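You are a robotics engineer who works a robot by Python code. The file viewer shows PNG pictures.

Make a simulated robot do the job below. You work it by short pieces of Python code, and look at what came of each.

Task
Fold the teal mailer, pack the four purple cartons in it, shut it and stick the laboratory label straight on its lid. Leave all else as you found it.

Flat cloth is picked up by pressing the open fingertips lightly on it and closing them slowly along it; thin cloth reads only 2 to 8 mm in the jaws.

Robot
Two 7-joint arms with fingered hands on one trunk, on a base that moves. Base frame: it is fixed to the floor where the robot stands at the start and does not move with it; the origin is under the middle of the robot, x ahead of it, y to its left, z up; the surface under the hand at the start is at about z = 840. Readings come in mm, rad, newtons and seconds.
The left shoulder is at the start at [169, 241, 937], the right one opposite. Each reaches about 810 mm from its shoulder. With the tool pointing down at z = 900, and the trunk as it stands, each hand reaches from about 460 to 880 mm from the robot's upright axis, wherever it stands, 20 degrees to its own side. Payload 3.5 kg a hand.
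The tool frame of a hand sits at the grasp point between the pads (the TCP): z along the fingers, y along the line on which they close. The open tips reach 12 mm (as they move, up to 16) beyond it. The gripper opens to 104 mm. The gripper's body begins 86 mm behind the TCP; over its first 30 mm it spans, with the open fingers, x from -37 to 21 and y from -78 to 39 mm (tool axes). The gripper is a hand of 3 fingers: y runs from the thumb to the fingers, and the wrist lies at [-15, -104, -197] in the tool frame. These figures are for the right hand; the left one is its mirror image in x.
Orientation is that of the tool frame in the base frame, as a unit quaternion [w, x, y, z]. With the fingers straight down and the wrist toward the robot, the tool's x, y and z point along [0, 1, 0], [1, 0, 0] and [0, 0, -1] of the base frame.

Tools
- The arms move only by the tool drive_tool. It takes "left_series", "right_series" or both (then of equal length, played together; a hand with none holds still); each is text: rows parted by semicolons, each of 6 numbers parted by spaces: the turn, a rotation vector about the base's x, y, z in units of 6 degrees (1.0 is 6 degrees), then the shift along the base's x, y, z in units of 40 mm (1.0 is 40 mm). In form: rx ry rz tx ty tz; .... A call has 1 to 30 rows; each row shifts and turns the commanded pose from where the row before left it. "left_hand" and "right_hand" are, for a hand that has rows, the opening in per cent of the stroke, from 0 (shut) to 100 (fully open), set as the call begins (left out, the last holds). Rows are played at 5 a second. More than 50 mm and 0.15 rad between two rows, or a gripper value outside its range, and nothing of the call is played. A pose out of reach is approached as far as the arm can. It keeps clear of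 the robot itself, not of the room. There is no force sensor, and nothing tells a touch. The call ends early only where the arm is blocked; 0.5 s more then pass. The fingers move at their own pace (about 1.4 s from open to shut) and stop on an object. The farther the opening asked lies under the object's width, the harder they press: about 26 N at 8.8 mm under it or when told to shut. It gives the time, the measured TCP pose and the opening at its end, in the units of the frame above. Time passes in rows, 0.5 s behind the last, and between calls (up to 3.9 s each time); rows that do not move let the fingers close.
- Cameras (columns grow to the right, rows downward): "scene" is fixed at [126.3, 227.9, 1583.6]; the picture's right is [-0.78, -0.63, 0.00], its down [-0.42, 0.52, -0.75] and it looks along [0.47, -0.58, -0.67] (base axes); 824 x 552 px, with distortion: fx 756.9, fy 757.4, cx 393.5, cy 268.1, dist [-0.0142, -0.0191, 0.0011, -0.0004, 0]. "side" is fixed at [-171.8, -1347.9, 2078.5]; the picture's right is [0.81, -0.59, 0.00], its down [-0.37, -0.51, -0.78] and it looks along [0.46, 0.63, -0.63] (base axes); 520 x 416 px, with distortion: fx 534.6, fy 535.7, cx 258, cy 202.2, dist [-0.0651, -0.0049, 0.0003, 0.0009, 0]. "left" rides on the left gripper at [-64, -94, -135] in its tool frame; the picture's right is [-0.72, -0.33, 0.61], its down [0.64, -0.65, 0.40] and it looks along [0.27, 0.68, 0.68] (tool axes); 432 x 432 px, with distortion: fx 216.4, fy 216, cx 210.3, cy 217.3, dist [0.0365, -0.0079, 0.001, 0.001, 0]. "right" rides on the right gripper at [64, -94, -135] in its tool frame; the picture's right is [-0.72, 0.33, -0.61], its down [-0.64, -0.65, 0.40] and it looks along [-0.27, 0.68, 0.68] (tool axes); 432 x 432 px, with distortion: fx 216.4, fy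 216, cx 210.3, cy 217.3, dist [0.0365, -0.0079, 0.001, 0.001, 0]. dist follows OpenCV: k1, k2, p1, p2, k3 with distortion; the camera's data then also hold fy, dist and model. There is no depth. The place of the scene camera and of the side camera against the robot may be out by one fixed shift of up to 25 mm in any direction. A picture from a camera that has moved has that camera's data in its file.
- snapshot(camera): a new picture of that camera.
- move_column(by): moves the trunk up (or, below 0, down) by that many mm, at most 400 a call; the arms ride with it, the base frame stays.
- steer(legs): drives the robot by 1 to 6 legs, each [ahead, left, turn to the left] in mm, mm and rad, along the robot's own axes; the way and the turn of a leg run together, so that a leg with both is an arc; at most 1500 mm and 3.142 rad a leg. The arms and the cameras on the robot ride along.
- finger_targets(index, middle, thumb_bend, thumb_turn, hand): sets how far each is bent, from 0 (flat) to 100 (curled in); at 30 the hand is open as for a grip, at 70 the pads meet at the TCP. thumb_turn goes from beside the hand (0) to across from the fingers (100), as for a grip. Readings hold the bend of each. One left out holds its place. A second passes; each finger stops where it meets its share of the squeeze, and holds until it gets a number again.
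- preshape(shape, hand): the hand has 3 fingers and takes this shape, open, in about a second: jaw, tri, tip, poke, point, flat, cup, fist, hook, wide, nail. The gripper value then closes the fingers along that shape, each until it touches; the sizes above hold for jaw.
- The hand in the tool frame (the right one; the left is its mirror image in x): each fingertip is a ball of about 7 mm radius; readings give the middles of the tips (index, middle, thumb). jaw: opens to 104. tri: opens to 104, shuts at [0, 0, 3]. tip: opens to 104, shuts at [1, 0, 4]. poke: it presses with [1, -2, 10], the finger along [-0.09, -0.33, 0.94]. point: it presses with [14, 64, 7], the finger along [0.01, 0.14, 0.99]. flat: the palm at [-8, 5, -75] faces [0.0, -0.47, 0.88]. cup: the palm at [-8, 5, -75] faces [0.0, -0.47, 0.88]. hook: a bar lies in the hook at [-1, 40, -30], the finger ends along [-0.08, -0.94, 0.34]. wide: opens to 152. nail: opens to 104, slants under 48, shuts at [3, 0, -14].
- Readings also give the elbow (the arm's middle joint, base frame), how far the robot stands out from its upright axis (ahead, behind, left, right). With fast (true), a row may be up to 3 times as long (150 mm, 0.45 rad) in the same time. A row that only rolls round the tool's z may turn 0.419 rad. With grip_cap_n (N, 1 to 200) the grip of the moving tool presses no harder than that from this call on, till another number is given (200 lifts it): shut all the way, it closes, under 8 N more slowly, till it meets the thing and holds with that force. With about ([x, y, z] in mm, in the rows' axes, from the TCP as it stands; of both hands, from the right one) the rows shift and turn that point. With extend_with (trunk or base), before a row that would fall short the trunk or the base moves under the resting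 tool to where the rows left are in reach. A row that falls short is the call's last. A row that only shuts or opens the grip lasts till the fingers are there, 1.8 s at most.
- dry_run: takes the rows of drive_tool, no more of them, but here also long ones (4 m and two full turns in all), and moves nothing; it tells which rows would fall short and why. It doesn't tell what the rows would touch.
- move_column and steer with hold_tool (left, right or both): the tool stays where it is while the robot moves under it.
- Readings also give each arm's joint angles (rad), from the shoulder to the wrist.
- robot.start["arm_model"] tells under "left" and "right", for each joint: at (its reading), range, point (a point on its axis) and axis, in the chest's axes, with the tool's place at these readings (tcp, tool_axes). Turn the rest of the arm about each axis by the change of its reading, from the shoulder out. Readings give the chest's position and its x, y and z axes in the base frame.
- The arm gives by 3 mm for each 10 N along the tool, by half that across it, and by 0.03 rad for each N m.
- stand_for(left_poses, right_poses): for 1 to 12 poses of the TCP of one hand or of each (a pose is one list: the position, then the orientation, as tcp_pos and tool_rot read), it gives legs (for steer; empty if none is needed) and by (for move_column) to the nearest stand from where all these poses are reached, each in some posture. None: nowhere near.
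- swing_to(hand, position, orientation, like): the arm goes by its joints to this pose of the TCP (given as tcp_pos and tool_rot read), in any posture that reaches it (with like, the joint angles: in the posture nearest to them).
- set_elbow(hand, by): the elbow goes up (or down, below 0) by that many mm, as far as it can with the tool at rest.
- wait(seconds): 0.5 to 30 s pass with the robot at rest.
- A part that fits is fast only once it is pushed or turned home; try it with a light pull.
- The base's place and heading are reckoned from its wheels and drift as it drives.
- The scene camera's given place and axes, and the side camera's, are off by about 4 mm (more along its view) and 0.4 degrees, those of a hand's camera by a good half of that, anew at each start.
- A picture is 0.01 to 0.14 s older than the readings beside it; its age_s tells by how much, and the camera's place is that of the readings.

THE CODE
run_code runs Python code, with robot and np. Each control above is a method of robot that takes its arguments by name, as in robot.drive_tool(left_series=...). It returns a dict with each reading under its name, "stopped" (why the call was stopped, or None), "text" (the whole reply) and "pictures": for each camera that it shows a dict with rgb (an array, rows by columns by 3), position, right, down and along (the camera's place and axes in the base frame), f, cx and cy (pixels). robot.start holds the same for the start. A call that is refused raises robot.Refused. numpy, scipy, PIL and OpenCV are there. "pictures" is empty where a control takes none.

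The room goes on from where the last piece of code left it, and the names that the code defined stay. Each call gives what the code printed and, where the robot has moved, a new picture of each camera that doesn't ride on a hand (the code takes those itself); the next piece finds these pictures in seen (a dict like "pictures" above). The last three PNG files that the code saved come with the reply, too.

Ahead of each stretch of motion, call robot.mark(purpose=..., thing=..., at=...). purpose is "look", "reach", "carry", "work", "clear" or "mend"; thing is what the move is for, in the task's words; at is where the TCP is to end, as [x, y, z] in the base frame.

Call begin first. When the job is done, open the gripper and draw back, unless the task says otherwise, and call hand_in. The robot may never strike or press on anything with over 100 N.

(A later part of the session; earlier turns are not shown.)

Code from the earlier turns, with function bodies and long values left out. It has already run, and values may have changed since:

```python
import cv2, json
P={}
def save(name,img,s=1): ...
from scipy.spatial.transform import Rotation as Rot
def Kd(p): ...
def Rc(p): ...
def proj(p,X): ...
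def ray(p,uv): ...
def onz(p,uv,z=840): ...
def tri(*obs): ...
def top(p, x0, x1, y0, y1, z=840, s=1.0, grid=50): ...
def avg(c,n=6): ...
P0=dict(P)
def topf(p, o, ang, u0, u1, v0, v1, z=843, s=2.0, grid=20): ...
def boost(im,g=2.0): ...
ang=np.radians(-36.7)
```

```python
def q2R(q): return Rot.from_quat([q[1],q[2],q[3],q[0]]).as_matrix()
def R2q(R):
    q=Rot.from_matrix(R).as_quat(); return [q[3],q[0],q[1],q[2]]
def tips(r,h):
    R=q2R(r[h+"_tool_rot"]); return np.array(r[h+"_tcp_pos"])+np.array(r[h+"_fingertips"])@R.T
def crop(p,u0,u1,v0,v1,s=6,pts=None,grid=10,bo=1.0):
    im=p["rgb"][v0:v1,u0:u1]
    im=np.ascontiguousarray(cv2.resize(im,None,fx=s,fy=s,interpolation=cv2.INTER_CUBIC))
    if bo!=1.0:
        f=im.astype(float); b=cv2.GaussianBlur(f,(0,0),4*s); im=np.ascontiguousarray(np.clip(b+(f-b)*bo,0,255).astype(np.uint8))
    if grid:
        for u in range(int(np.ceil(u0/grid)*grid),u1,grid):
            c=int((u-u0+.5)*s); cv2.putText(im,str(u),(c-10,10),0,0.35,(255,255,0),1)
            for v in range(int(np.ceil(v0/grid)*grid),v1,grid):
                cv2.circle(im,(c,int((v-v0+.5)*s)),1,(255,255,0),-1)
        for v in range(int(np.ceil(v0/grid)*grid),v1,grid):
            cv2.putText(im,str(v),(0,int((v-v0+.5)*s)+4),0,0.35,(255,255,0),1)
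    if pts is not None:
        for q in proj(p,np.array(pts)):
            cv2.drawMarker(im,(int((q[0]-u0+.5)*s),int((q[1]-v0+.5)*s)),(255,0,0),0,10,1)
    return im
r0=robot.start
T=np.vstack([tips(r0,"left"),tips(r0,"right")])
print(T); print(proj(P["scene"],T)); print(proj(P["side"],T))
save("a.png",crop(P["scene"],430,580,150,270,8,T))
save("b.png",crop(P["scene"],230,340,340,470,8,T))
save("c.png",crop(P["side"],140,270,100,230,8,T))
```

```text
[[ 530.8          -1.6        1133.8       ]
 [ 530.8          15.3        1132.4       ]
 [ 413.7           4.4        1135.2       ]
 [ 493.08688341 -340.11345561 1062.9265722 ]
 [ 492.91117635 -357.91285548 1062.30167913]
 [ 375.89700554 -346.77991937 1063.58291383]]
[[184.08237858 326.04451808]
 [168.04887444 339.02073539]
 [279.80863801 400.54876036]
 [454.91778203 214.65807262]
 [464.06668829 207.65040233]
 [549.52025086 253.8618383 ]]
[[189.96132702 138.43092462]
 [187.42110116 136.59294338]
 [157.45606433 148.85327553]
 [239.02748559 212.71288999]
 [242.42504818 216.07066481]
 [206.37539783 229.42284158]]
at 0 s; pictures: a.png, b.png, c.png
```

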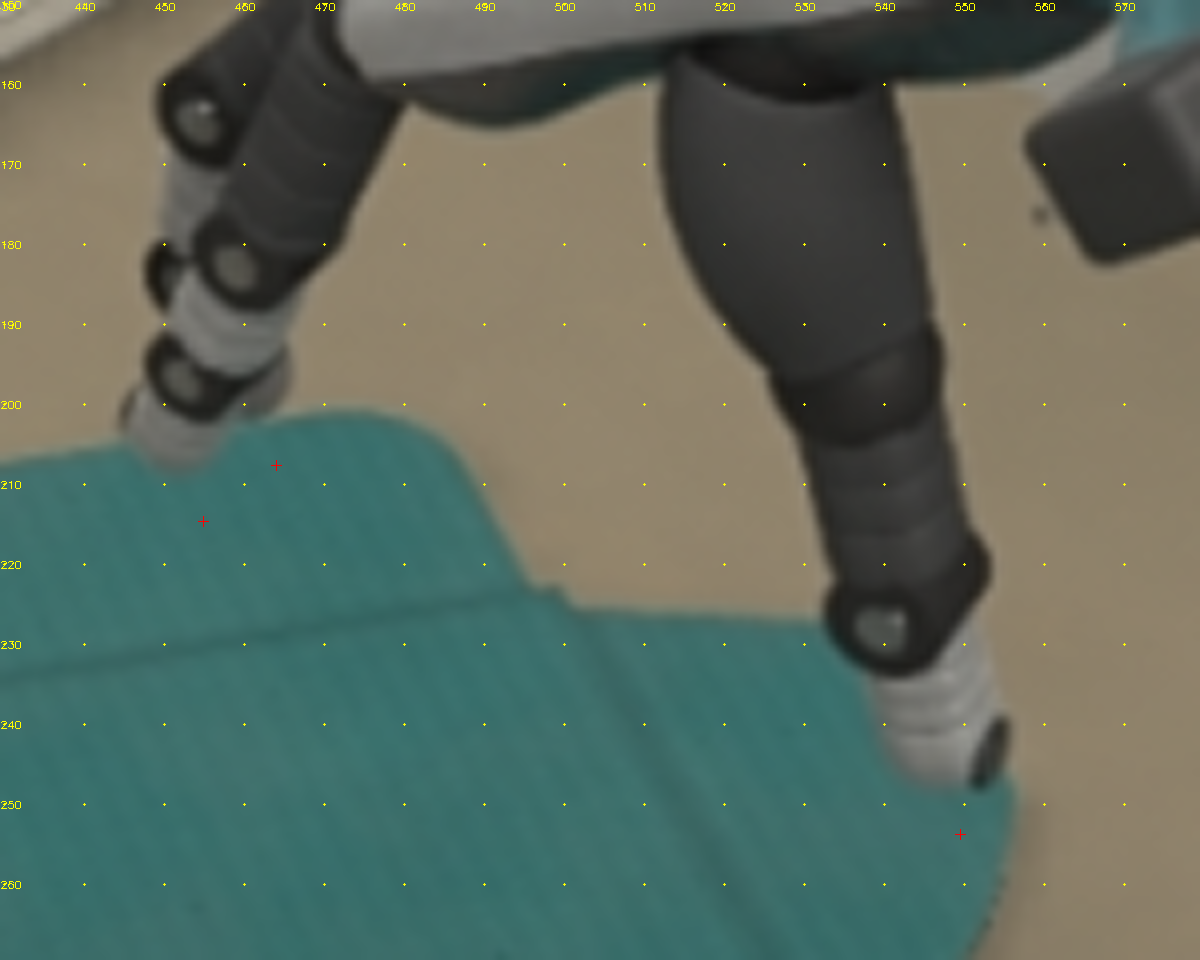

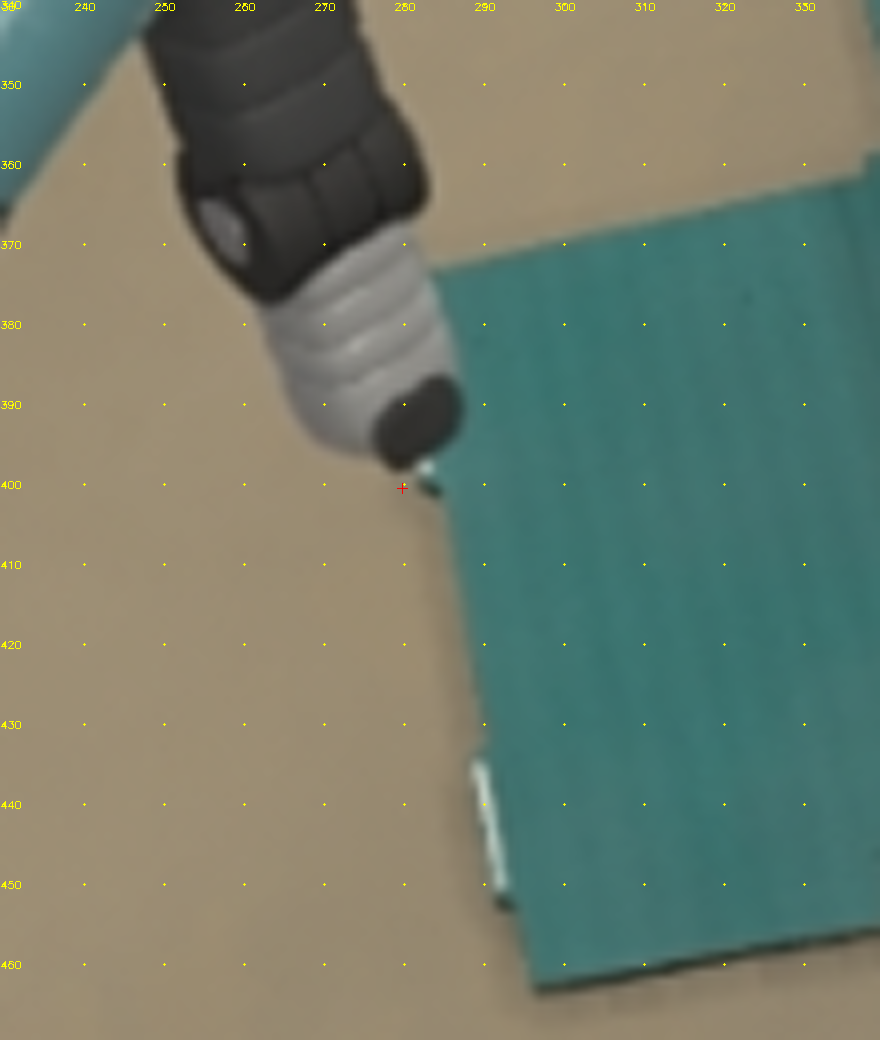

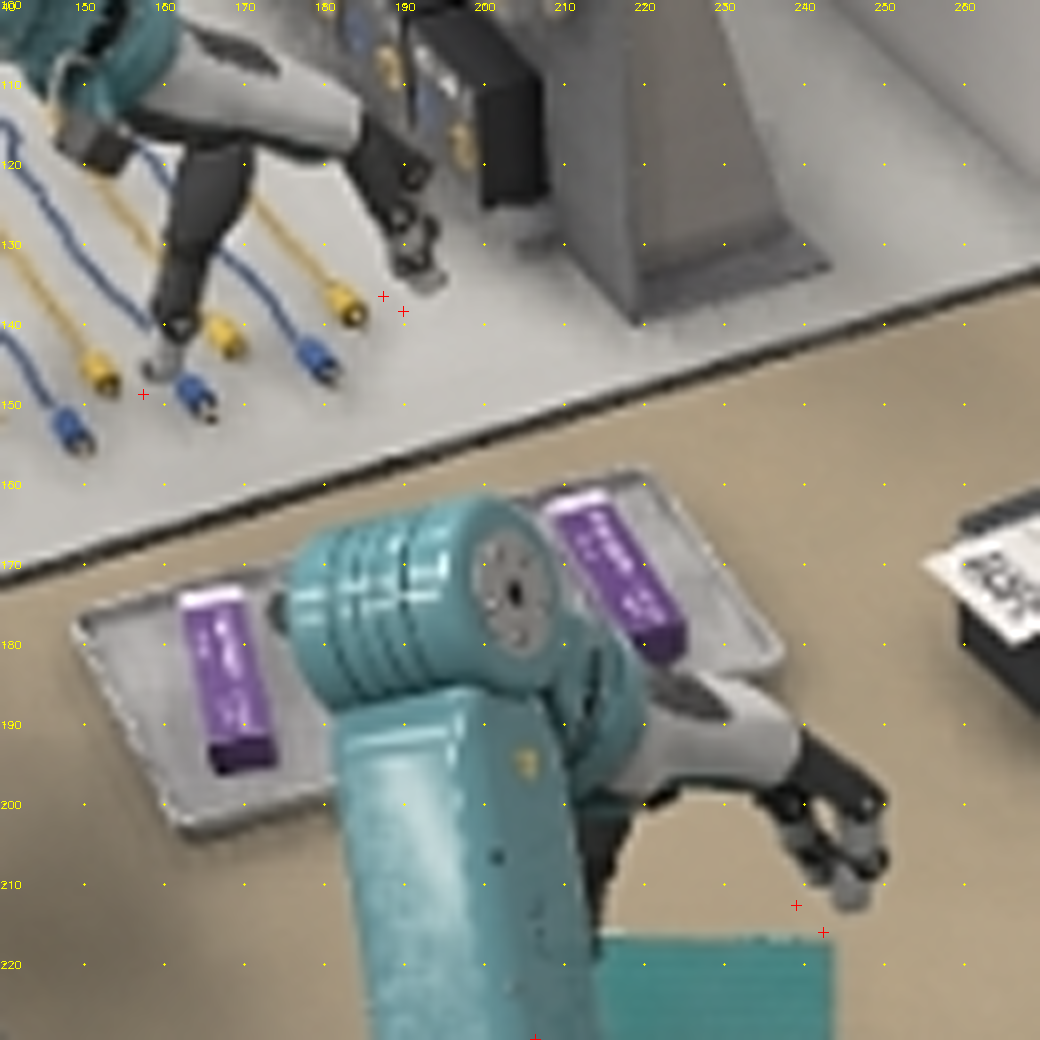

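```python
from scipy.optimize import least_squares
def unrect(p,o,ang,c,r,u1=380,v1=310,s=2.2,z=843):
    eu=np.array([np.cos(ang),np.sin(ang),0]);ev=np.array([-np.sin(ang),np.cos(ang),0])
    return proj(p,np.array([o[0],o[1],z])+(u1-r/s)*eu+(v1-c/s)*ev)
obs={}
def add(cam,o,d):
    for k,(c,r) in d.items(): obs.setdefault(k,{})[cam]=unrect(P0[cam],o,ang,c,r)
add("scene",(421,-348),dict(sBL=(437,763),sBR=(933,765),dL=(315,276),eL=(278,568),eR=(1095,572),iLF=(93,997),nL=(262,686),nR=(1110,688),tR=(927,213),tL=(450,214),hL=(449,525)))
add("right",(412,-337),dict(sBL=(441,762),sBR=(927,768),dL=(324,286),dR=(1056,297),eL=(287,571),eR=(1084,581),iLB=(108,697),nL=(273,685),nR=(1099,694),tL=(456,227),hL=(455,535)))
add("side",(425,-323),dict(sBL=(441,760),sBR=(933,761),dL=(319,267),dR=(1073,278),eL=(281,562),eR=(1099,569),iLB=(103,690),nL=(271,678),nR=(1117,683)))
def add2(cam,d):
    for k,(c,r) in d.items(): obs.setdefault(k,{})[cam]=proj(P0[cam],np.array([950-r/1.1,400-c/1.1,840]))
add2("left",dict(dL=(826,258),eL=(726,364),iLB=(616,361),iLF=(528,478),card=(797,154),dispR=(585,175),dispL=(456,169)))
add2("right",dict(card=(803,157),dispR=(591,176),dispL=(462,170)))
add2("side",dict(card=(785,133),dispR=(573,153),dispL=(445,149)))
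known=[("scene",T[3],(451.5,202.5)),("scene",T[4],(460.5,195.5)),("scene",T[5],(547.5,241)),("scene",T[2],(276.5,387)),
       ("side",T[0],(192.8,134)),("side",T[2],(159.7,144.5)),("side",T[4],(245.8,211))]
cams=["scene","side","left","right"]
keys=list(obs)
def adj(p,d,w):
    q=dict(p); q["position"]=p["position"]+d; R=Rot.from_rotvec(w).as_matrix()
    for k in ("right","down","along"): q[k]=R@p[k]
    return q
def unpack(x):
    sh=x[:3]; C={}
    for i,c in enumerate(cams):
        C[c]=adj(P0[c],x[3+6*i:6+6*i]+(sh if i<2 else 0),x[6+6*i:9+6*i])
    return C,x[27:].reshape(-1,3)
def res(x):
    C,X=unpack(x); r=[x[:3]/15]
    for i in range(4):
        r+= [x[3+6*i:6+6*i]/(2.5 if i<2 else 1.4), x[6+6*i:9+6*i]/(0.004 if i<2 else 0.0025)]
    for k,Xk in zip(keys,X):
        for c,uv in obs[k].items(): r.append((proj(C[c],Xk)-uv)/0.5)
    for c,Xk,uv in known: r.append((proj(C[c],Xk)-uv)/1.0)
    return np.concatenate(r)
X0=[tri(*[(P0[c],uv) for c,uv in obs[k].items()])[0] for k in keys]
sol=least_squares(res,np.concatenate([np.zeros(27),np.ravel(X0)]))
C,X=unpack(sol.x); np.set_printoptions(precision=2,suppress=True,linewidth=150)
print(sol.cost,sol.x[:3]); print(sol.x[3:27].reshape(4,6)*[1,1,1,57.3,57.3,57.3])
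for k,Xk in zip(keys,X): print(k,Xk,[ (c,np.round(proj(C[c],Xk)-uv,1).tolist()) for c,uv in obs[k].items()])
for c,Xk,uv in known: print(c,proj(C[c],Xk)-uv)
```

```text
429478467.75139844 [-6.23 -0.21 -8.86]
[[ 0.6   0.42  0.28  0.39 -0.07 -0.11]
 [-0.77 -0.43 -0.53 -0.1   0.11  0.05]
 [-1.26 -1.6   0.26 -0.13  0.09 -0.17]
 [-1.02  1.17  0.5   0.    0.04  0.04]]
sBL [ 503.64 -267.74  841.06] [('scene', [-0.1, -0.1]), ('right', [-0.3, 0.2]), ('side', [0.5, -0.1])]
sBR [ 369.26 -444.67  840.54] [('scene', [-0.0, -0.2]), ('right', [-0.1, -0.0]), ('side', [-0.0, 0.2])]
dL [ 712.68 -355.29  839.53] [('scene', [-0.4, -0.0]), ('right', [0.1, -0.1]), ('side', [-0.2, 0.2]), ('left', [0.4, 0.0])]
eL [ 616.53 -263.25  840.73] [('scene', [0.0, 0.0]), ('right', [-0.1, -0.1]), ('side', [0.1, 0.1]), ('left', [0.0, -0.1])]
eR [ 395.22 -554.95  839.14] [('scene', [-0.1, 0.0]), ('right', [0.0, 0.1]), ('side', [-0.0, 0.0])]
iLF [514.28 -83.06 837.75] [('scene', [0.0, 0.0]), ('left', [-0.0, -0.0])]
nL [ 579.39 -226.81  839.31] [('scene', [0.1, -0.0]), ('right', [-0.1, -0.0]), ('side', [0.3, -0.1])]
nR [ 349.57 -530.01  838.4 ] [('scene', [-0.0, 0.1]), ('right', [0.1, 0.0]), ('side', [0.0, -0.1])]
tR [-13180.16   1394.61   -616.21] [('scene', [-10499.2, -10222.8])]
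tL [ 697.04 -419.75  840.38] [('scene', [0.0, 0.0]), ('right', [0.0, -0.0])]
hL [ 584.65 -335.08  841.42] [('scene', [0.2, 0.3]), ('right', [0.3, -0.4])]
dR [ 508.26 -623.39  838.07] [('right', [-0.0, 0.0]), ('side', [0.0, -0.0])]
iLB [ 619.41 -163.24  840.31] [('right', [-0.1, 0.1]), ('side', [0.2, -0.2]), ('left', [0.0, 0.0])]
card [ 806.64 -328.13  840.66] [('left', [0.1, 0.0]), ('right', [0.1, -0.3]), ('side', [-0.0, 0.3])]
dispR [ 789.63 -135.6   839.39] [('left', [-0.1, -0.1]), ('right', [0.0, 0.1]), ('side', [-0.1, 0.1])]
dispL [795.01 -18.11 839.1 ] [('left', [-0.1, 0.1]), ('right', [0.0, 0.2]), ('side', [-0.1, -0.3])]
scene [1.01 0.28]
scene [1.21 0.29]
scene [-0.01  0.13]
scene [-0.82 -0.66]
side [-0.79 -0.11]
side [-0.2  -0.27]
side [-1.06  0.24]
at 0 s; pictures: none, as the robot has not moved
```

```python
obs.pop("tR"); keys=list(obs)
X0=[tri(*[(P0[c],uv) for c,uv in obs[k].items()])[0] for k in keys]
sol=least_squares(res,np.concatenate([np.zeros(27),np.ravel(X0)]),x_scale=np.array([1]*3+[1,1,1,.002,.002,.002]*4+[1]*(3*len(keys))))
C,X=unpack(sol.x)
print(sol.cost,sol.x[:3]); print(sol.x[3:27].reshape(4,6)*[1,1,1,57.3,57.3,57.3])
for k,Xk in zip(keys,X): print(k,Xk)
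CORR={c:(sol.x[3+6*i:6+6*i]+(sol.x[:3] if i<2 else 0),sol.x[6+6*i:9+6*i]) for i,c in enumerate(cams)}
# hand cameras: keep corrections in camera axes
for c in ("left","right"):
    d,w=CORR[c]; CORR[c]=(Rc(P0[c])@d,Rc(P0[c])@w)
def fix(c,p):
    d,w=CORR[c]
    if c in("left","right"): d=Rc(p).T@d; w=Rc(p).T@w
    return adj(p,d,w)
def cam(c,n=3): return fix(c,avg(c,n))
XX=dict(zip(keys,X))
d=XX["sBL"]-XX["sBR"]; ang=np.arctan2(d[1],d[0])-np.pi/2; print(np.degrees(ang),np.linalg.norm(d))
d=XX["nL"]-XX["nR"]; print(np.degrees(np.arctan2(d[1],d[0])-np.pi/2),np.linalg.norm(d))
eu=np.array([np.cos(ang),np.sin(ang),0])
O=(XX["sBL"]+XX["sBR"])/2-38.5*eu; print(O)
save("a.png",boost(topf(C["scene"],O,ang,-180,380,-310,310,z=841,s=2.2)))
save("b.png",boost(topf(C["right"],O,ang,-100,160,-10,280,z=841,s=4.5,grid=10)))
save("c.png",crop(P0["right"],0,260,130,300,5,bo=1.5,grid=0))
```

```text
12.49007094010262 [-6.24 -0.21 -8.86]
[[ 0.6   0.42  0.28  0.39 -0.07 -0.11]
 [-0.77 -0.43 -0.53 -0.1   0.11  0.05]
 [-1.26 -1.6   0.26 -0.13  0.09 -0.17]
 [-1.02  1.17  0.5   0.    0.04  0.04]]
sBL [ 503.64 -267.74  841.05]
sBR [ 369.26 -444.67  840.54]
dL [ 712.68 -355.29  839.53]
eL [ 616.53 -263.25  840.73]
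eR [ 395.22 -554.95  839.14]
iLF [514.28 -83.06 837.75]
nL [ 579.39 -226.81  839.31]
nR [ 349.57 -530.01  838.4 ]
tL [ 697.04 -419.75  840.38]
hL [ 584.65 -335.08  841.42]
dR [ 508.26 -623.39  838.07]
iLB [ 619.41 -163.23  840.31]
card [ 806.64 -328.13  840.66]
dispR [ 789.63 -135.6   839.39]
dispL [795.01 -18.11 839.1 ]
-37.21615790408734 222.17446013814984
-37.1618394001301 380.4597645726975
[ 405.79 -332.92  840.8 ]
at 0 s; pictures: a.png, b.png, c.png
```

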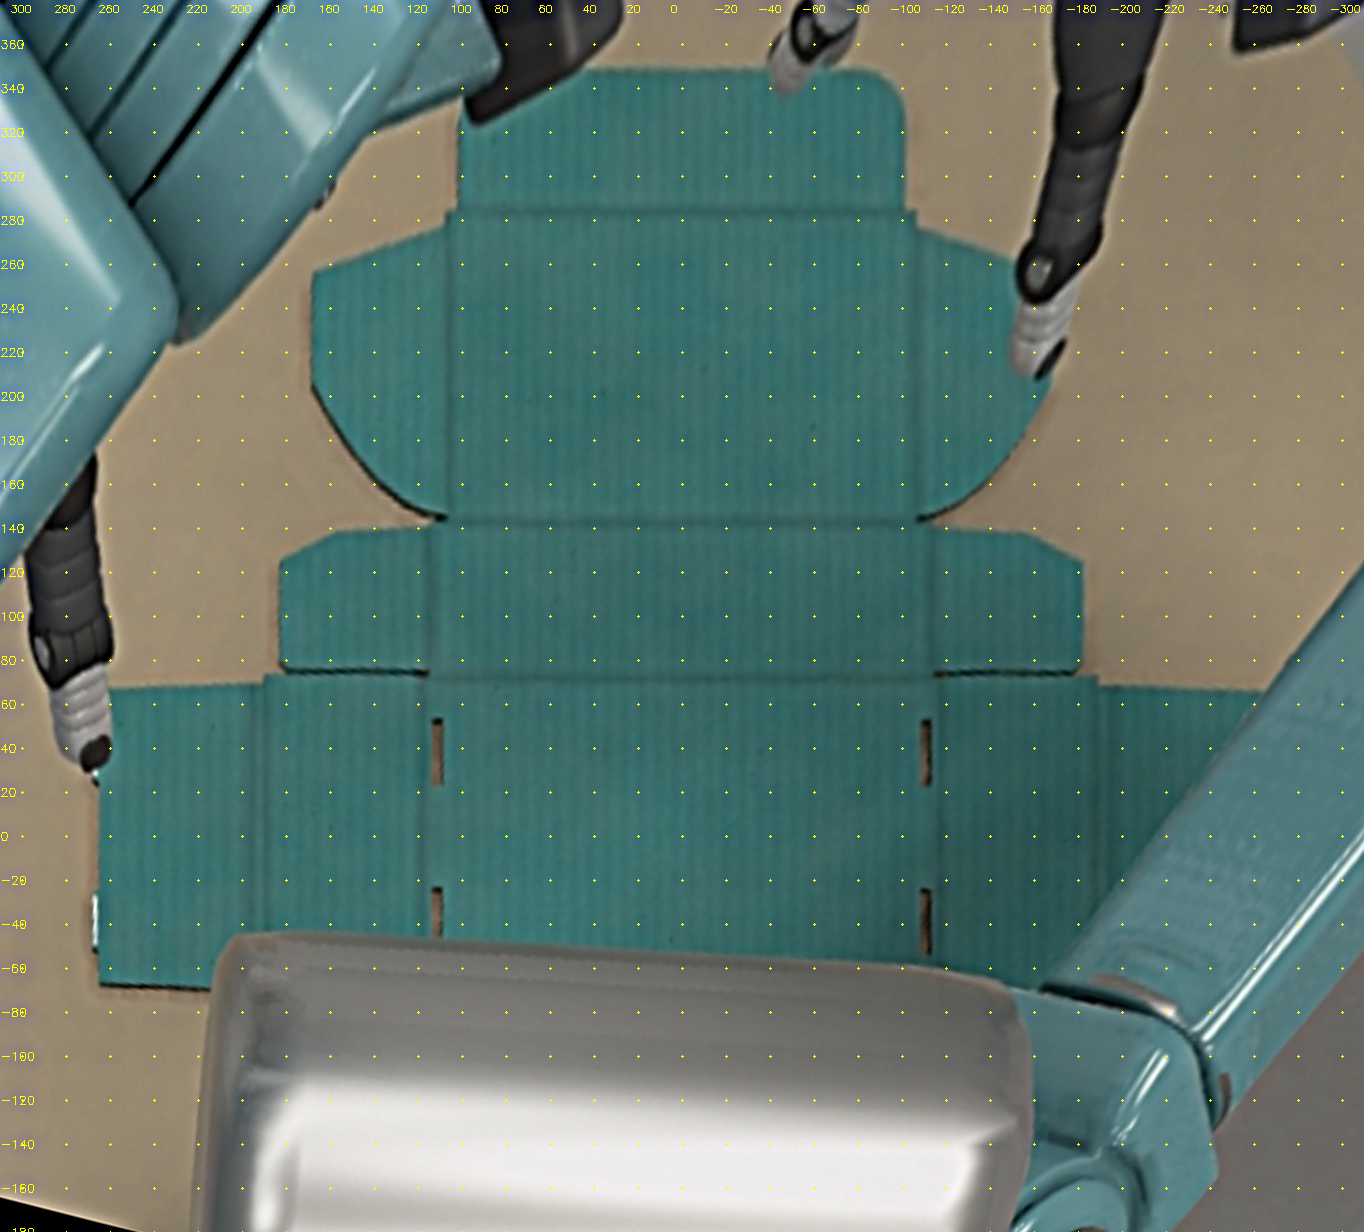

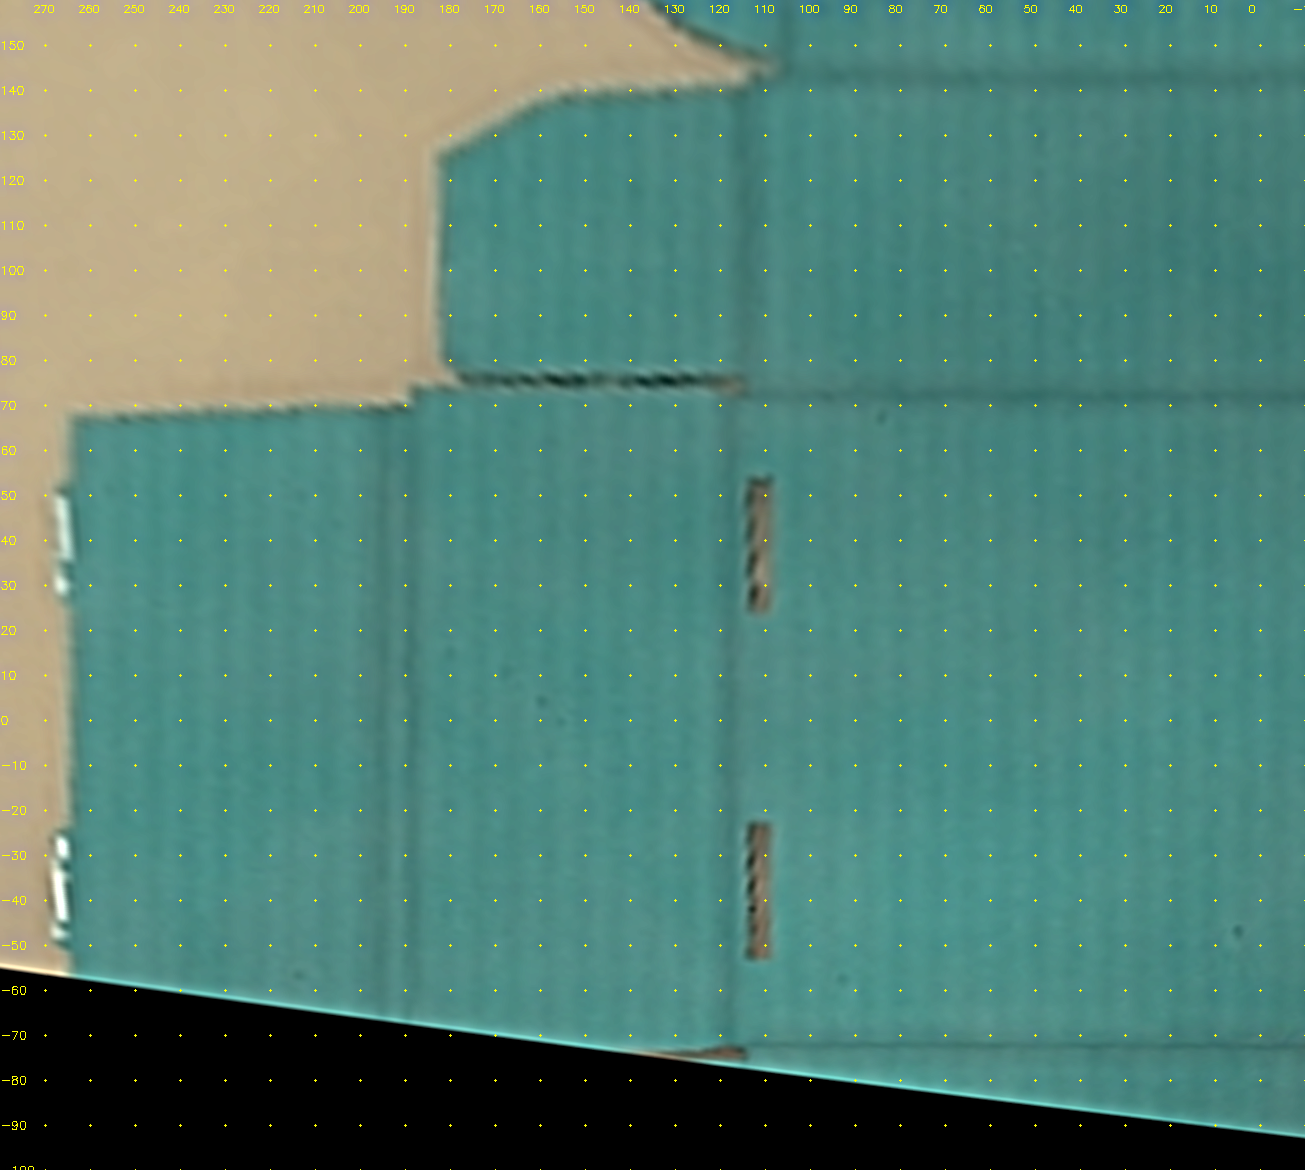

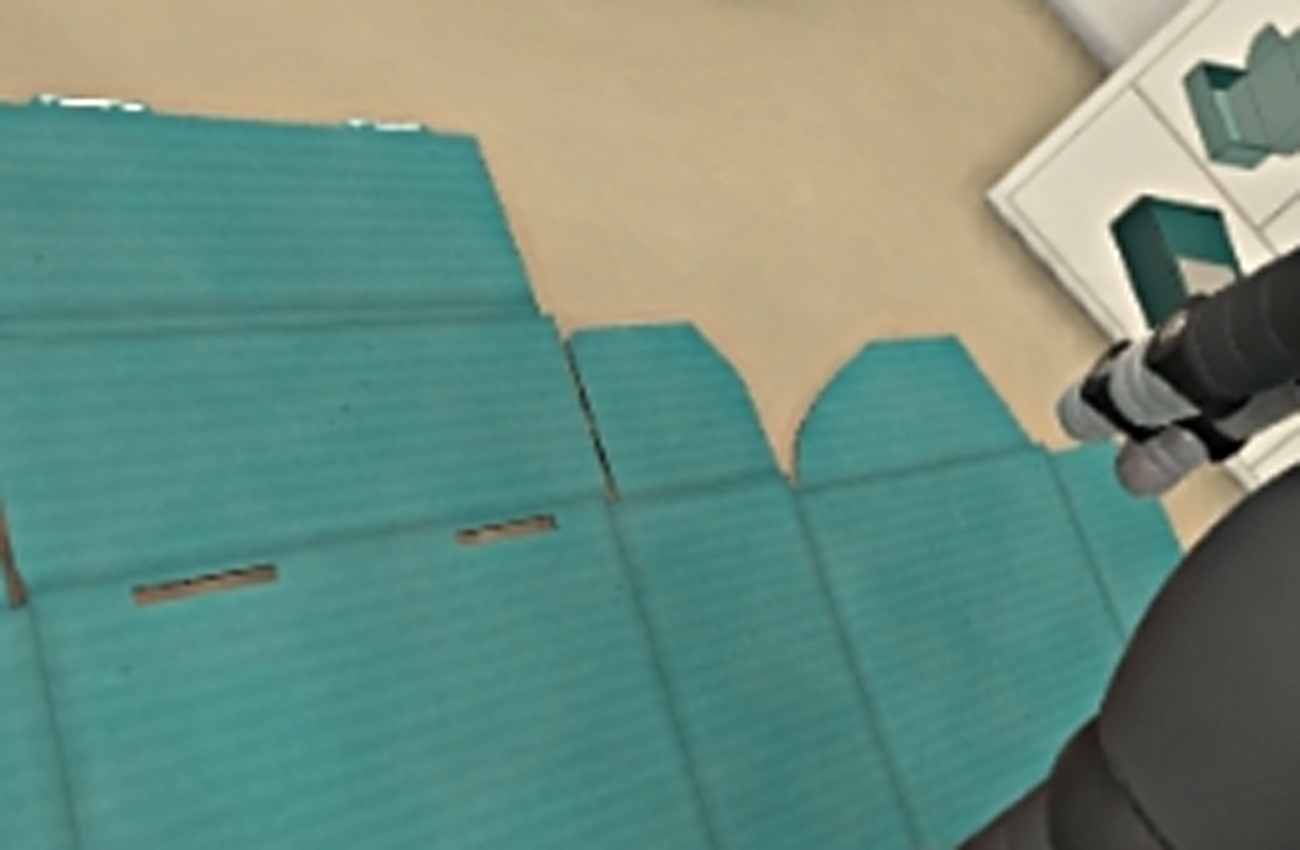

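```python
def plane(p,o,e1,e2,a0,a1,b0,b1,s=4,grid=20,bo=1.0):
    # e1 -> right, e2 -> up
    A=a0+np.arange(int((a1-a0)*s))/s; B=b1-np.arange(int((b1-b0)*s))/s
    X=np.array(o,float)+A[None,:,None]*np.array(e1,float)+B[:,None,None]*np.array(e2,float)
    uv=proj(p,X).astype(np.float32)
    im=np.ascontiguousarray(cv2.remap(p["rgb"],uv[...,0],uv[...,1],cv2.INTER_CUBIC))
    if bo!=1: im=np.ascontiguousarray(boost(im,bo))
    if grid:
        for a in range(int(np.ceil(a0/grid)*grid),int(a1),grid):
            c=int((a-a0)*s); cv2.putText(im,str(a),(c-10,10),0,0.35,(255,255,0),1)
            for b in range(int(np.ceil(b0/grid)*grid),int(b1),grid): cv2.circle(im,(c,int((b1-b)*s)),1,(255,255,0),-1)
        for b in range(int(np.ceil(b0/grid)*grid),int(b1),grid): cv2.putText(im,str(b),(0,int((b1-b)*s)+4),0,0.35,(255,255,0),1)
    return im
R=q2R(r0["right_tool_rot"]); t=np.array(r0["right_tcp_pos"])
save("a.png",plane(C["scene"],t+R[:,0]*5,R[:,1],-R[:,2],-200,100,-30,290,s=3.5))
R=q2R(r0["left_tool_rot"]); t=np.array(r0["left_tcp_pos"])
save("b.png",plane(C["side"],t-R[:,0]*5,R[:,1],-R[:,2],-200,100,-30,290,s=3.5))
save("c.png",top(C["side"],100,1050,-900,400,z=839,s=1.0))
```

```text
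at 0 s; pictures: a.png, b.png, c.png
```

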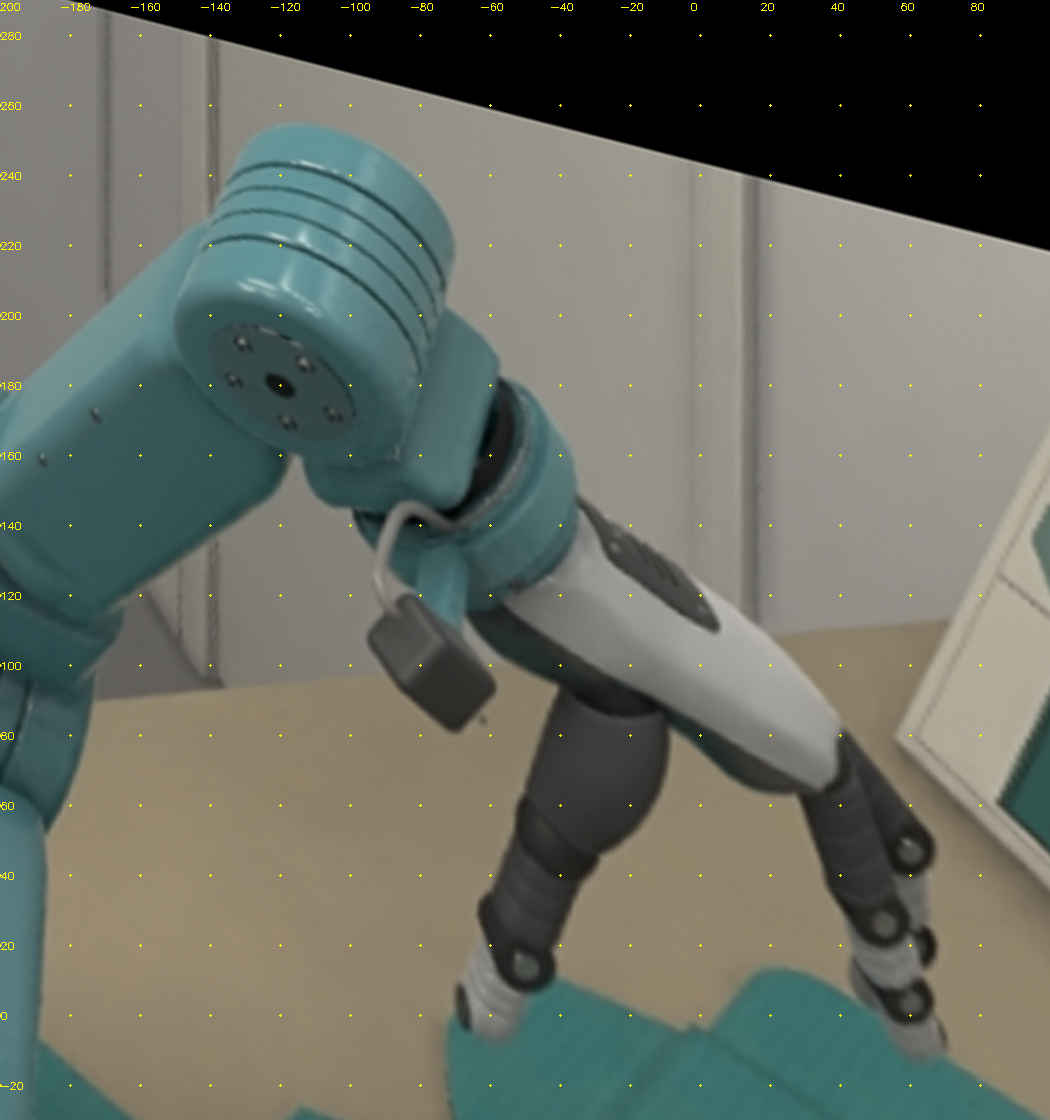

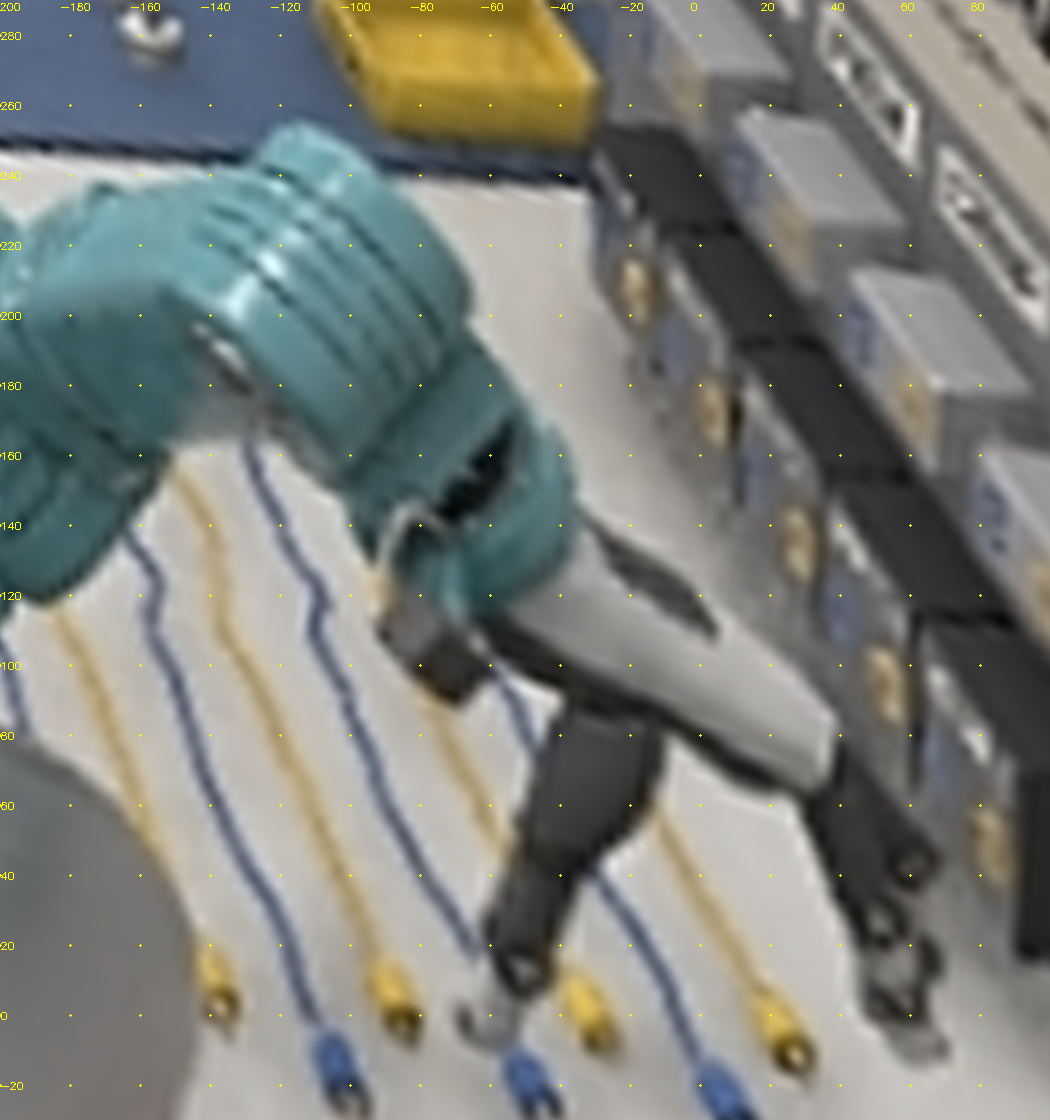

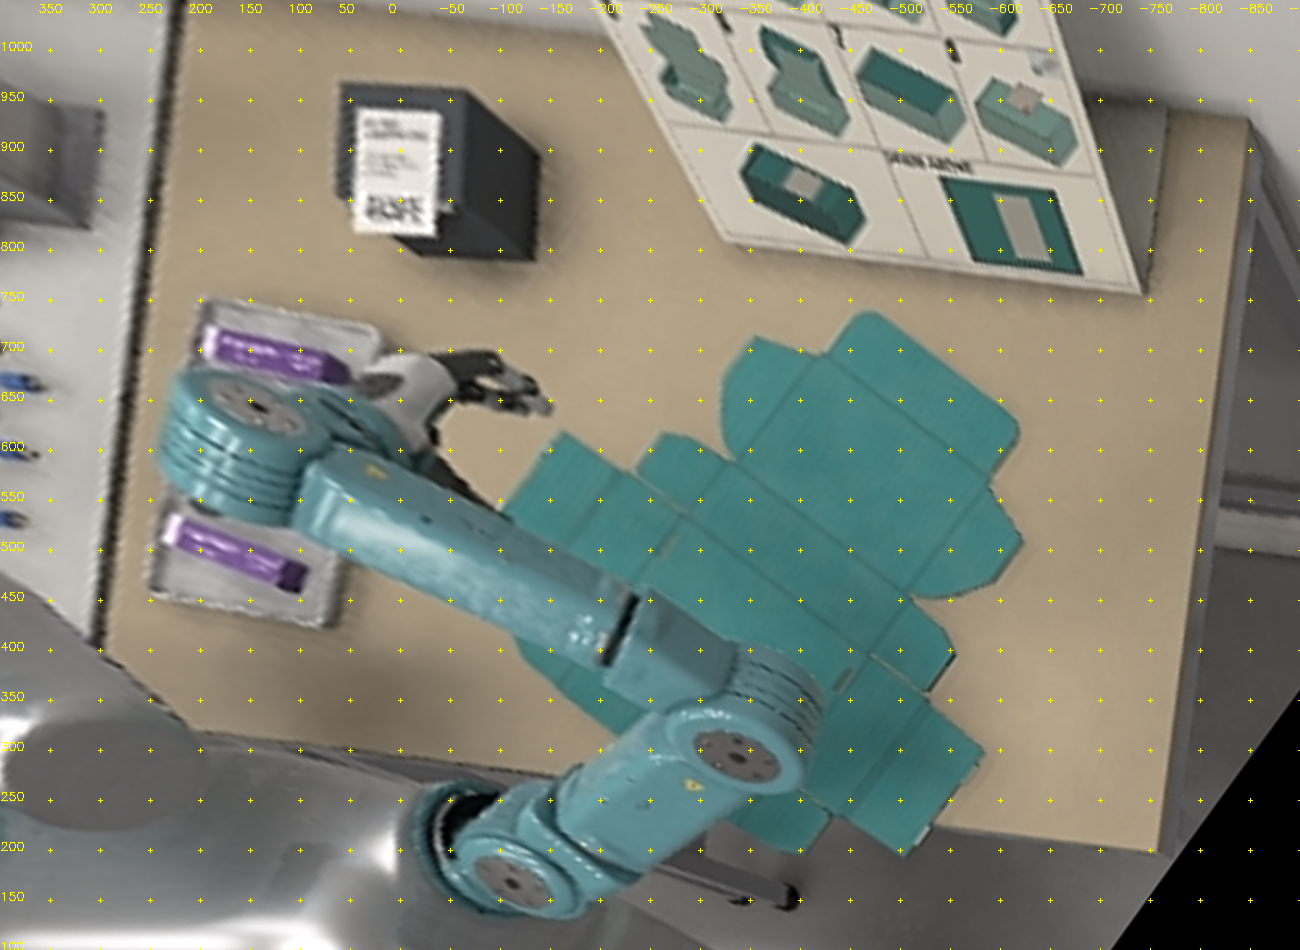

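```python
AM=robot.start["arm_model"]
def rotm(a,t):
    a=np.asarray(a,float);a=a/np.linalg.norm(a);K=np.array([[0,-a[2],a[1]],[a[2],0,-a[0]],[-a[1],a[0],0]])
    return np.eye(3)+np.sin(t)*K+(1-np.cos(t))*K@K
def fk(h,q):
    m=AM[h];R=np.eye(3);t=np.zeros(3);pts=[];axs=[]
    for i in range(7):
        p=np.array(m["point"][i]);a=np.array(m["axis"][i])
        pts.append(R@p+t);axs.append(R@a)
        Ri=rotm(a,q[i]-m["at"][i]); t=t+R@(p-Ri@p); R=R@Ri
    return R@np.array(m["tcp"])+t,R@np.array(m["tool_axes"]).T,np.array(pts),np.array(axs)
def ik(h,pos,Rt,chest,q0,it=120,center=0.05):
    cp,cR=chest; p=cR.T@(pos-cp); Rd=cR.T@Rt
    rg=np.array(AM[h]["range"]); q=np.array(q0,float); mid=rg.mean(1); half=(rg[:,1]-rg[:,0])/2
    for i in range(it):
        x,R,pts,axs=fk(h,q)
        e=np.r_[(p-x)/200,Rot.from_matrix(Rd@R.T).as_rotvec()]
        J=np.vstack([np.cross(axs,x-pts).T/200,axs.T])
        Ji=J.T@np.linalg.inv(J@J.T+1e-3*np.eye(6))
        g=-((q-mid)/half)**5
        dq=Ji@e+(np.eye(7)-Ji@J)@g*(center*4 if i<it-10 else 0)
        n=np.abs(dq).max()
        if n>0.3: dq*=0.3/n
        q=np.clip(q+dq,rg[:,0],rg[:,1])
        if center==0 and np.abs(e).max()<1e-3: break
    x,R,pts,axs=fk(h,q)
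    return q,np.linalg.norm(p-x),np.linalg.norm(Rot.from_matrix(Rd@R.T).as_rotvec()),pts@cR.T+cp,np.minimum(q-rg[:,0],rg[:,1]-q).min()
ZT=839.0
BOX=dict(O=np.array([O[0],O[1],ZT]),ang=ang)
def BR(): return rotm([0,0,1],BOX["ang"])
def W(p): return BOX["O"]+np.asarray(p,float)@BR().T
def B(p): return (np.asarray(p,float)-BOX["O"])@BR()
R0=np.array([[0,1,0],[1,0,0],[0,0,-1.]])
def ori(yaw=0,pitch=0,roll=0):
    # in box axes: yaw left, pitch>0 tips the fingers forward (away from wrist), roll about forward axis
    return rotm([0,0,1],np.radians(yaw))@rotm([1,0,0],np.radians(roll))@rotm([0,1,0],-np.radians(pitch))@R0
tests=[("right",(-140,-100,5),ori(0,30)),("right",(-40,-100,60),ori(0,0)),("right",(110,-182,0),ori(0,0)),("right",(110,-182,0),ori(90,0)),("right",(110,-182,0),ori(45,-20)),
("right",(0,-264,0),ori(90,0)),("right",(0,-110,40),ori(90,0)),("right",(0,0,0),ori(45,0)),("right",(70,-100,250),ori(45,40)),("left",(0,0,0),ori(-30,0)),("left",(0,264,0),ori(-90,0)),("left",(0,110,40),ori(-90,0)),("left",(0,0,0),ori(0,0))]
for dist in (525,450):
  for H in (1000,1120,1240):
    ch=(W([-dist,0,H-ZT]),BR()); out=[]
    for h,p,Rr in tests:
        q,ep,er,pts,mg=ik(h,W(p),BR()@Rr,ch,[1.2,0.6,-1.0,1.3,1.5,-1.2,0.5])
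        out.append("%.0f/%.2f/%.0f"%(ep,mg,pts[3][2]-ZT))
    print(dist,H,out)
```

```text
525 1000 ['19/0.00/133', '0/0.57/240', '0/0.75/151', '46/0.00/194', '22/0.12/192', '0/0.41/143', '0/0.51/157', '0/0.74/142', '0/0.97/156', '0/0.73/156', '0/0.41/143', '0/0.51/157', '0/0.60/195']
525 1120 ['0/0.12/-15', '0/0.59/264', '0/0.83/194', '52/0.01/253', '22/0.13/250', '0/0.53/197', '0/0.64/206', '0/0.72/177', '0/0.90/207', '0/0.71/182', '0/0.53/197', '0/0.64/206', '0/0.60/207']
525 1240 ['0/0.47/117', '0/0.64/266', '0/0.70/256', '82/0.00/315', '56/0.30/299', '0/0.53/268', '0/0.73/266', '0/0.63/231', '0/0.91/273', '0/0.62/227', '0/0.53/268', '0/0.73/266', '0/0.52/229']
450 1000 ['87/0.00/-134', '0/0.36/265', '0/0.68/163', '0/0.43/146', '0/0.56/176', '0/0.51/131', '0/0.61/146', '0/0.69/152', '0/0.70/159', '0/0.64/174', '0/0.51/131', '0/0.61/146', '0/0.55/227']
450 1120 ['14/0.00/-10', '0/0.30/283', '0/0.78/193', '0/0.55/202', '0/0.70/222', '0/0.64/188', '0/0.74/195', '0/0.72/172', '0/0.54/213', '0/0.67/182', '0/0.64/188', '0/0.74/195', '0/0.51/224']
450 1240 ['0/0.34/124', '0/0.43/263', '0/0.93/235', '12/0.00/312', '0/0.69/277', '0/0.73/246', '0/0.84/249', '0/0.76/209', '0/0.55/278', '0/0.74/206', '0/0.73/246', '0/0.84/249', '0/0.57/206']
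at 0 s; pictures: none, as the robot has not moved
```

```python
S={}
def upd(r):
    S.update({k:v for k,v in r.items() if k not in("pictures","text")})
    if r.get("stopped"): print("STOPPED:",r["stopped"])
    return r
upd(robot.start)
robot.mark(purpose="reach",thing="teal mailer",at=[406,-333,900])
r=upd(robot.move_column(by=160,hold_tool="both"))
print(r["text"])
```

```text
t: 3.1
left_tcp_pos: [472.8, 3.9, 1136.8]
left_tool_rot: [0.0, 0.707, 0.707, 0.0]
left_opening: 103.5
left_shape: jaw
left_bend: [30.0, 30.0, 30.0, 97.0]
left_fingertips: [[-5.5, 58.2, 3.2], [11.4, 58.2, 4.6], [0.5, -58.9, 1.8]]
left_joint angles: [2.381, 0.257, -1.415, 1.731, 1.534, -1.717, 1.468]
left_elbow: [347.3, 289.6, 1271.2]
right_tcp_pos: [434.5, -346.8, 1065.3]
right_tool_rot: [-0.001, 0.707, 0.708, -0.001]
right_opening: 103.5
right_shape: jaw
right_bend: [30.0, 30.0, 30.0, 97.0]
right_fingertips: [[6.5, 58.5, 2.7], [-11.3, 58.3, 3.3], [0.0, -58.7, 2.2]]
right_joint angles: [2.459, 1.45, -1.616, 2.227, 1.555, -1.548, 0.777]
right_elbow: [154.2, -535.3, 1138.9]
trunk travel left (down, up): [-200.0, 554.0]
robot x, y, heading: [2.6, -1.5, -0.002]
stands out: [549.0, 240.0, 346.0, 602.0]
chest position: [80.2, -0.1, 1103.6]
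chest axes: [[0.9746, 0.0, -0.2241], [0.0, 1.0, 0.0], [0.2241, 0.0, 0.9746]]
at 3 s; pictures: scene, side
```

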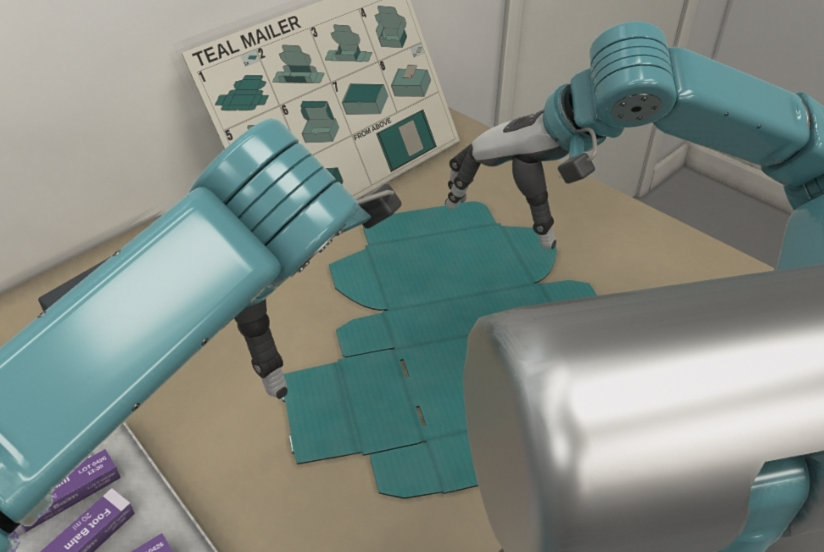

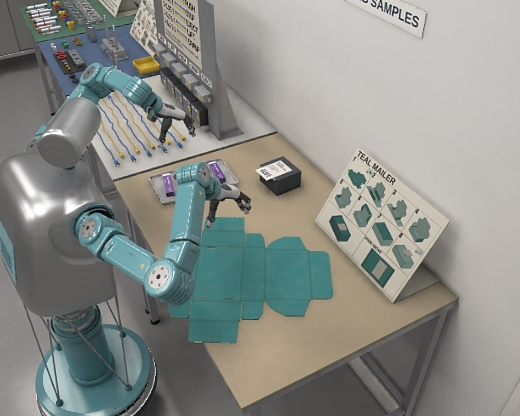

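```python
TH=2.0
def T4(R=np.eye(3),t=(0,0,0)):
    M=np.eye(4);M[:3,:3]=R;M[:3,3]=t;return M
def hinge(p,a,deg):
    R=rotm(a,np.radians(deg));p=np.array(p,float);return T4(R,p-R@p)
def mir(poly): return [(u,-v) for u,v in poly]
EAR=[(76,114),(76,178),(80,182),(126,182),(138,158),(141,114)]
DUST=[(145,106),(149,122),(160,138),(180,154),(205,168),(256,168),(277,106)]
PAN={"base":(None,None,None,[(-72,-117.5),(72,-117.5),(72,117.5),(-72,117.5)]),
"F":("base",(-72,0),(0,1,0),[(-72,-114),(-143,-114),(-143,114),(-72,114)]),
"K":("base",(72,0),(0,-1,0),[(72,-114),(143,-114),(143,114),(72,114)]),
"FL":("F",(0,114),(1,0,0),[(-u,v) for u,v in EAR]),"FR":("F",(0,-114),(-1,0,0),[(-u,-v) for u,v in EAR]),
"KL":("K",(0,114),(1,0,0),EAR),"KR":("K",(0,-114),(-1,0,0),mir(EAR)),
"lid":("K",(143,0),(0,-1,0),[(143,-106),(284,-106),(284,106),(143,106)]),
"DL":("lid",(0,106),(1,0,0),DUST),"DR":("lid",(0,-106),(-1,0,0),mir(DUST)),
"tuck":("lid",(284,0),(0,-1,0),[(284,-101),(332,-101),(344,-96),(349,-85),(349,85),(344,96),(332,101),(284,101)])}
for s,n in((1,"L"),(-1,"R")):
    PAN["O"+n]=("base",(0,117.5*s),(s,0,0),[(-73,117.5*s),(73,117.5*s),(73,189*s),(-73,189*s)])
    PAN["B"+n]=("O"+n,(0,189*s),(s,0,0),[(-70,189*s),(70,189*s),(70,195*s),(-70,195*s)])
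    PAN["I"+n]=("B"+n,(0,195*s),(s,0,0),[(-70,195*s),(70,195*s),(67,264*s),(-67,264*s)])
A={k:0. for k in PAN}
def ptf(A):
    Tm={}
    for k,(par,p,a,poly) in PAN.items():
        Tm[k]=T4(t=(0,0,1)) if par is None else Tm[par]@hinge((p[0],p[1],0),a,A.get(k,0))
    return Tm
def pp(k,u,v,n=0,A_=None):
    return (ptf(A if A_ is None else A_)[k]@np.array([u,v,n,1.]))[:3]
def polys(A):
    Tm=ptf(A); return {k:np.array([(Tm[k]@np.array([u,v,0,1.]))[:3] for u,v in PAN[k][3]]) for k in PAN}
def drawline(im,p,X,col,u0=0,v0=0,s=1,closed=True,th=1):
    X=np.array(X); 
    if closed: X=np.vstack([X,X[:1]])
    for a,b in zip(X[:-1],X[1:]):
        q=proj(p,np.linspace(a,b,8)); 
        if (q<-5000).any(): continue
        cv2.polylines(im,[np.int32(((q-[u0,v0]+.5)*s)*16)],False,col,th,cv2.LINE_AA,4)
def over(p,u0=0,u1=None,v0=0,v1=None,s=2,A_=None,only=None,bo=1.0,grid=0,pts=None):
    u1=u1 or p["rgb"].shape[1]; v1=v1 or p["rgb"].shape[0]
    im=crop(p,u0,u1,v0,v1,s,grid=grid,bo=bo,pts=pts)
    for k,X in polys(A if A_ is None else A_).items():
        if only is None or k in only: drawline(im,p,W(X),(255,60,60),u0,v0,s)
    return im
def ball(im,p,X,r,col,s=1,u0=0,v0=0):
    d=(X-p["position"])@p["along"]; q=proj(p,X)
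    if d>r and q[0]>-5000: cv2.circle(im,tuple(np.int32((q-[u0,v0])*s)),int(p["f"]*r/d*s),col,-1)
def caps(im,p,a,b,r,col,**k):
    for X in np.linspace(a,b,12): ball(im,p,X,r,col,**k)
ims=[]
cRl=np.array(S["chest axes"]).T
for lat,fw in((0,0),(-60,-20),(-110,-20)):
    base=W([-525+fw,lat,-ZT]); cR=BR()@cRl; cp=base+BR()@np.array([78,0,1103.6])
    im=np.full((552,824,3),200,np.uint8)
    for k,Xp in polys(A).items(): drawline(im,C["scene"],W(Xp),(0,120,120))
    hc=base+BR()@np.array([150,0,1310]); caps(im,C["scene"],hc+cR[:,1]*50,hc-cR[:,1]*50,62,(120,120,120))
    for h,p_,Rr in(("left",(0,40,0),ori(-45,0)),("right",(-130,-100,5),ori(0,20))):
        q,ep,er,pts,mg=ik(h,W(p_),BR()@Rr,(cp,cR),[1.2,0.6,-1.0,1.3,1.5,-1.2,0.5])
        for a,b,r_ in((pts[1],pts[3],50),(pts[3],pts[5],42),(pts[5],W(p_),25)): caps(im,C["scene"],a,b,r_,(60,150,170))
    out=[]
    for h,p_,Rr in tests:
        q,ep,er,pts,mg=ik(h,W(p_),BR()@Rr,(cp,cR),[1.2,0.6,-1.0,1.3,1.5,-1.2,0.5]); out.append("%.0f/%.2f/%.0f"%(ep,mg,pts[3][2]-ZT))
    print(lat,fw,base,out); ims.append(im)
save("a.png",np.vstack(ims),0.7)
P={c:cam(c) for c in("scene","side")}
save("b.png",over(P["scene"],s=1.5))
```

```text
0 0 [-12.3  -15.38   0.  ] ['37/0.00/-32', '0/0.29/280', '0/0.75/187', '0/0.54/189', '0/0.67/213', '0/0.62/177', '0/0.72/186', '0/0.69/167', '0/0.55/197', '0/0.65/180', '0/0.62/177', '0/0.72/186', '0/0.50/226']
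-60 -20 [-64.52 -51.07   0.  ] ['0/0.09/-41', '0/0.48/289', '0/0.73/188', '0/0.46/203', '0/0.63/215', '0/0.66/172', '0/0.73/186', '0/0.64/171', '0/0.65/199', '0/0.63/174', '0/0.53/187', '0/0.65/191', '0/0.54/213']
-110 -20 [-94.76 -90.89   0.  ] ['0/0.24/-38', '0/0.50/295', '0/0.71/191', '0/0.37/210', '0/0.48/219', '0/0.70/167', '0/0.74/188', '0/0.49/178', '0/0.69/205', '0/0.57/172', '0/0.45/194', '0/0.61/195', '0/0.54/205']
at 3 s; pictures: a.png, b.png
```

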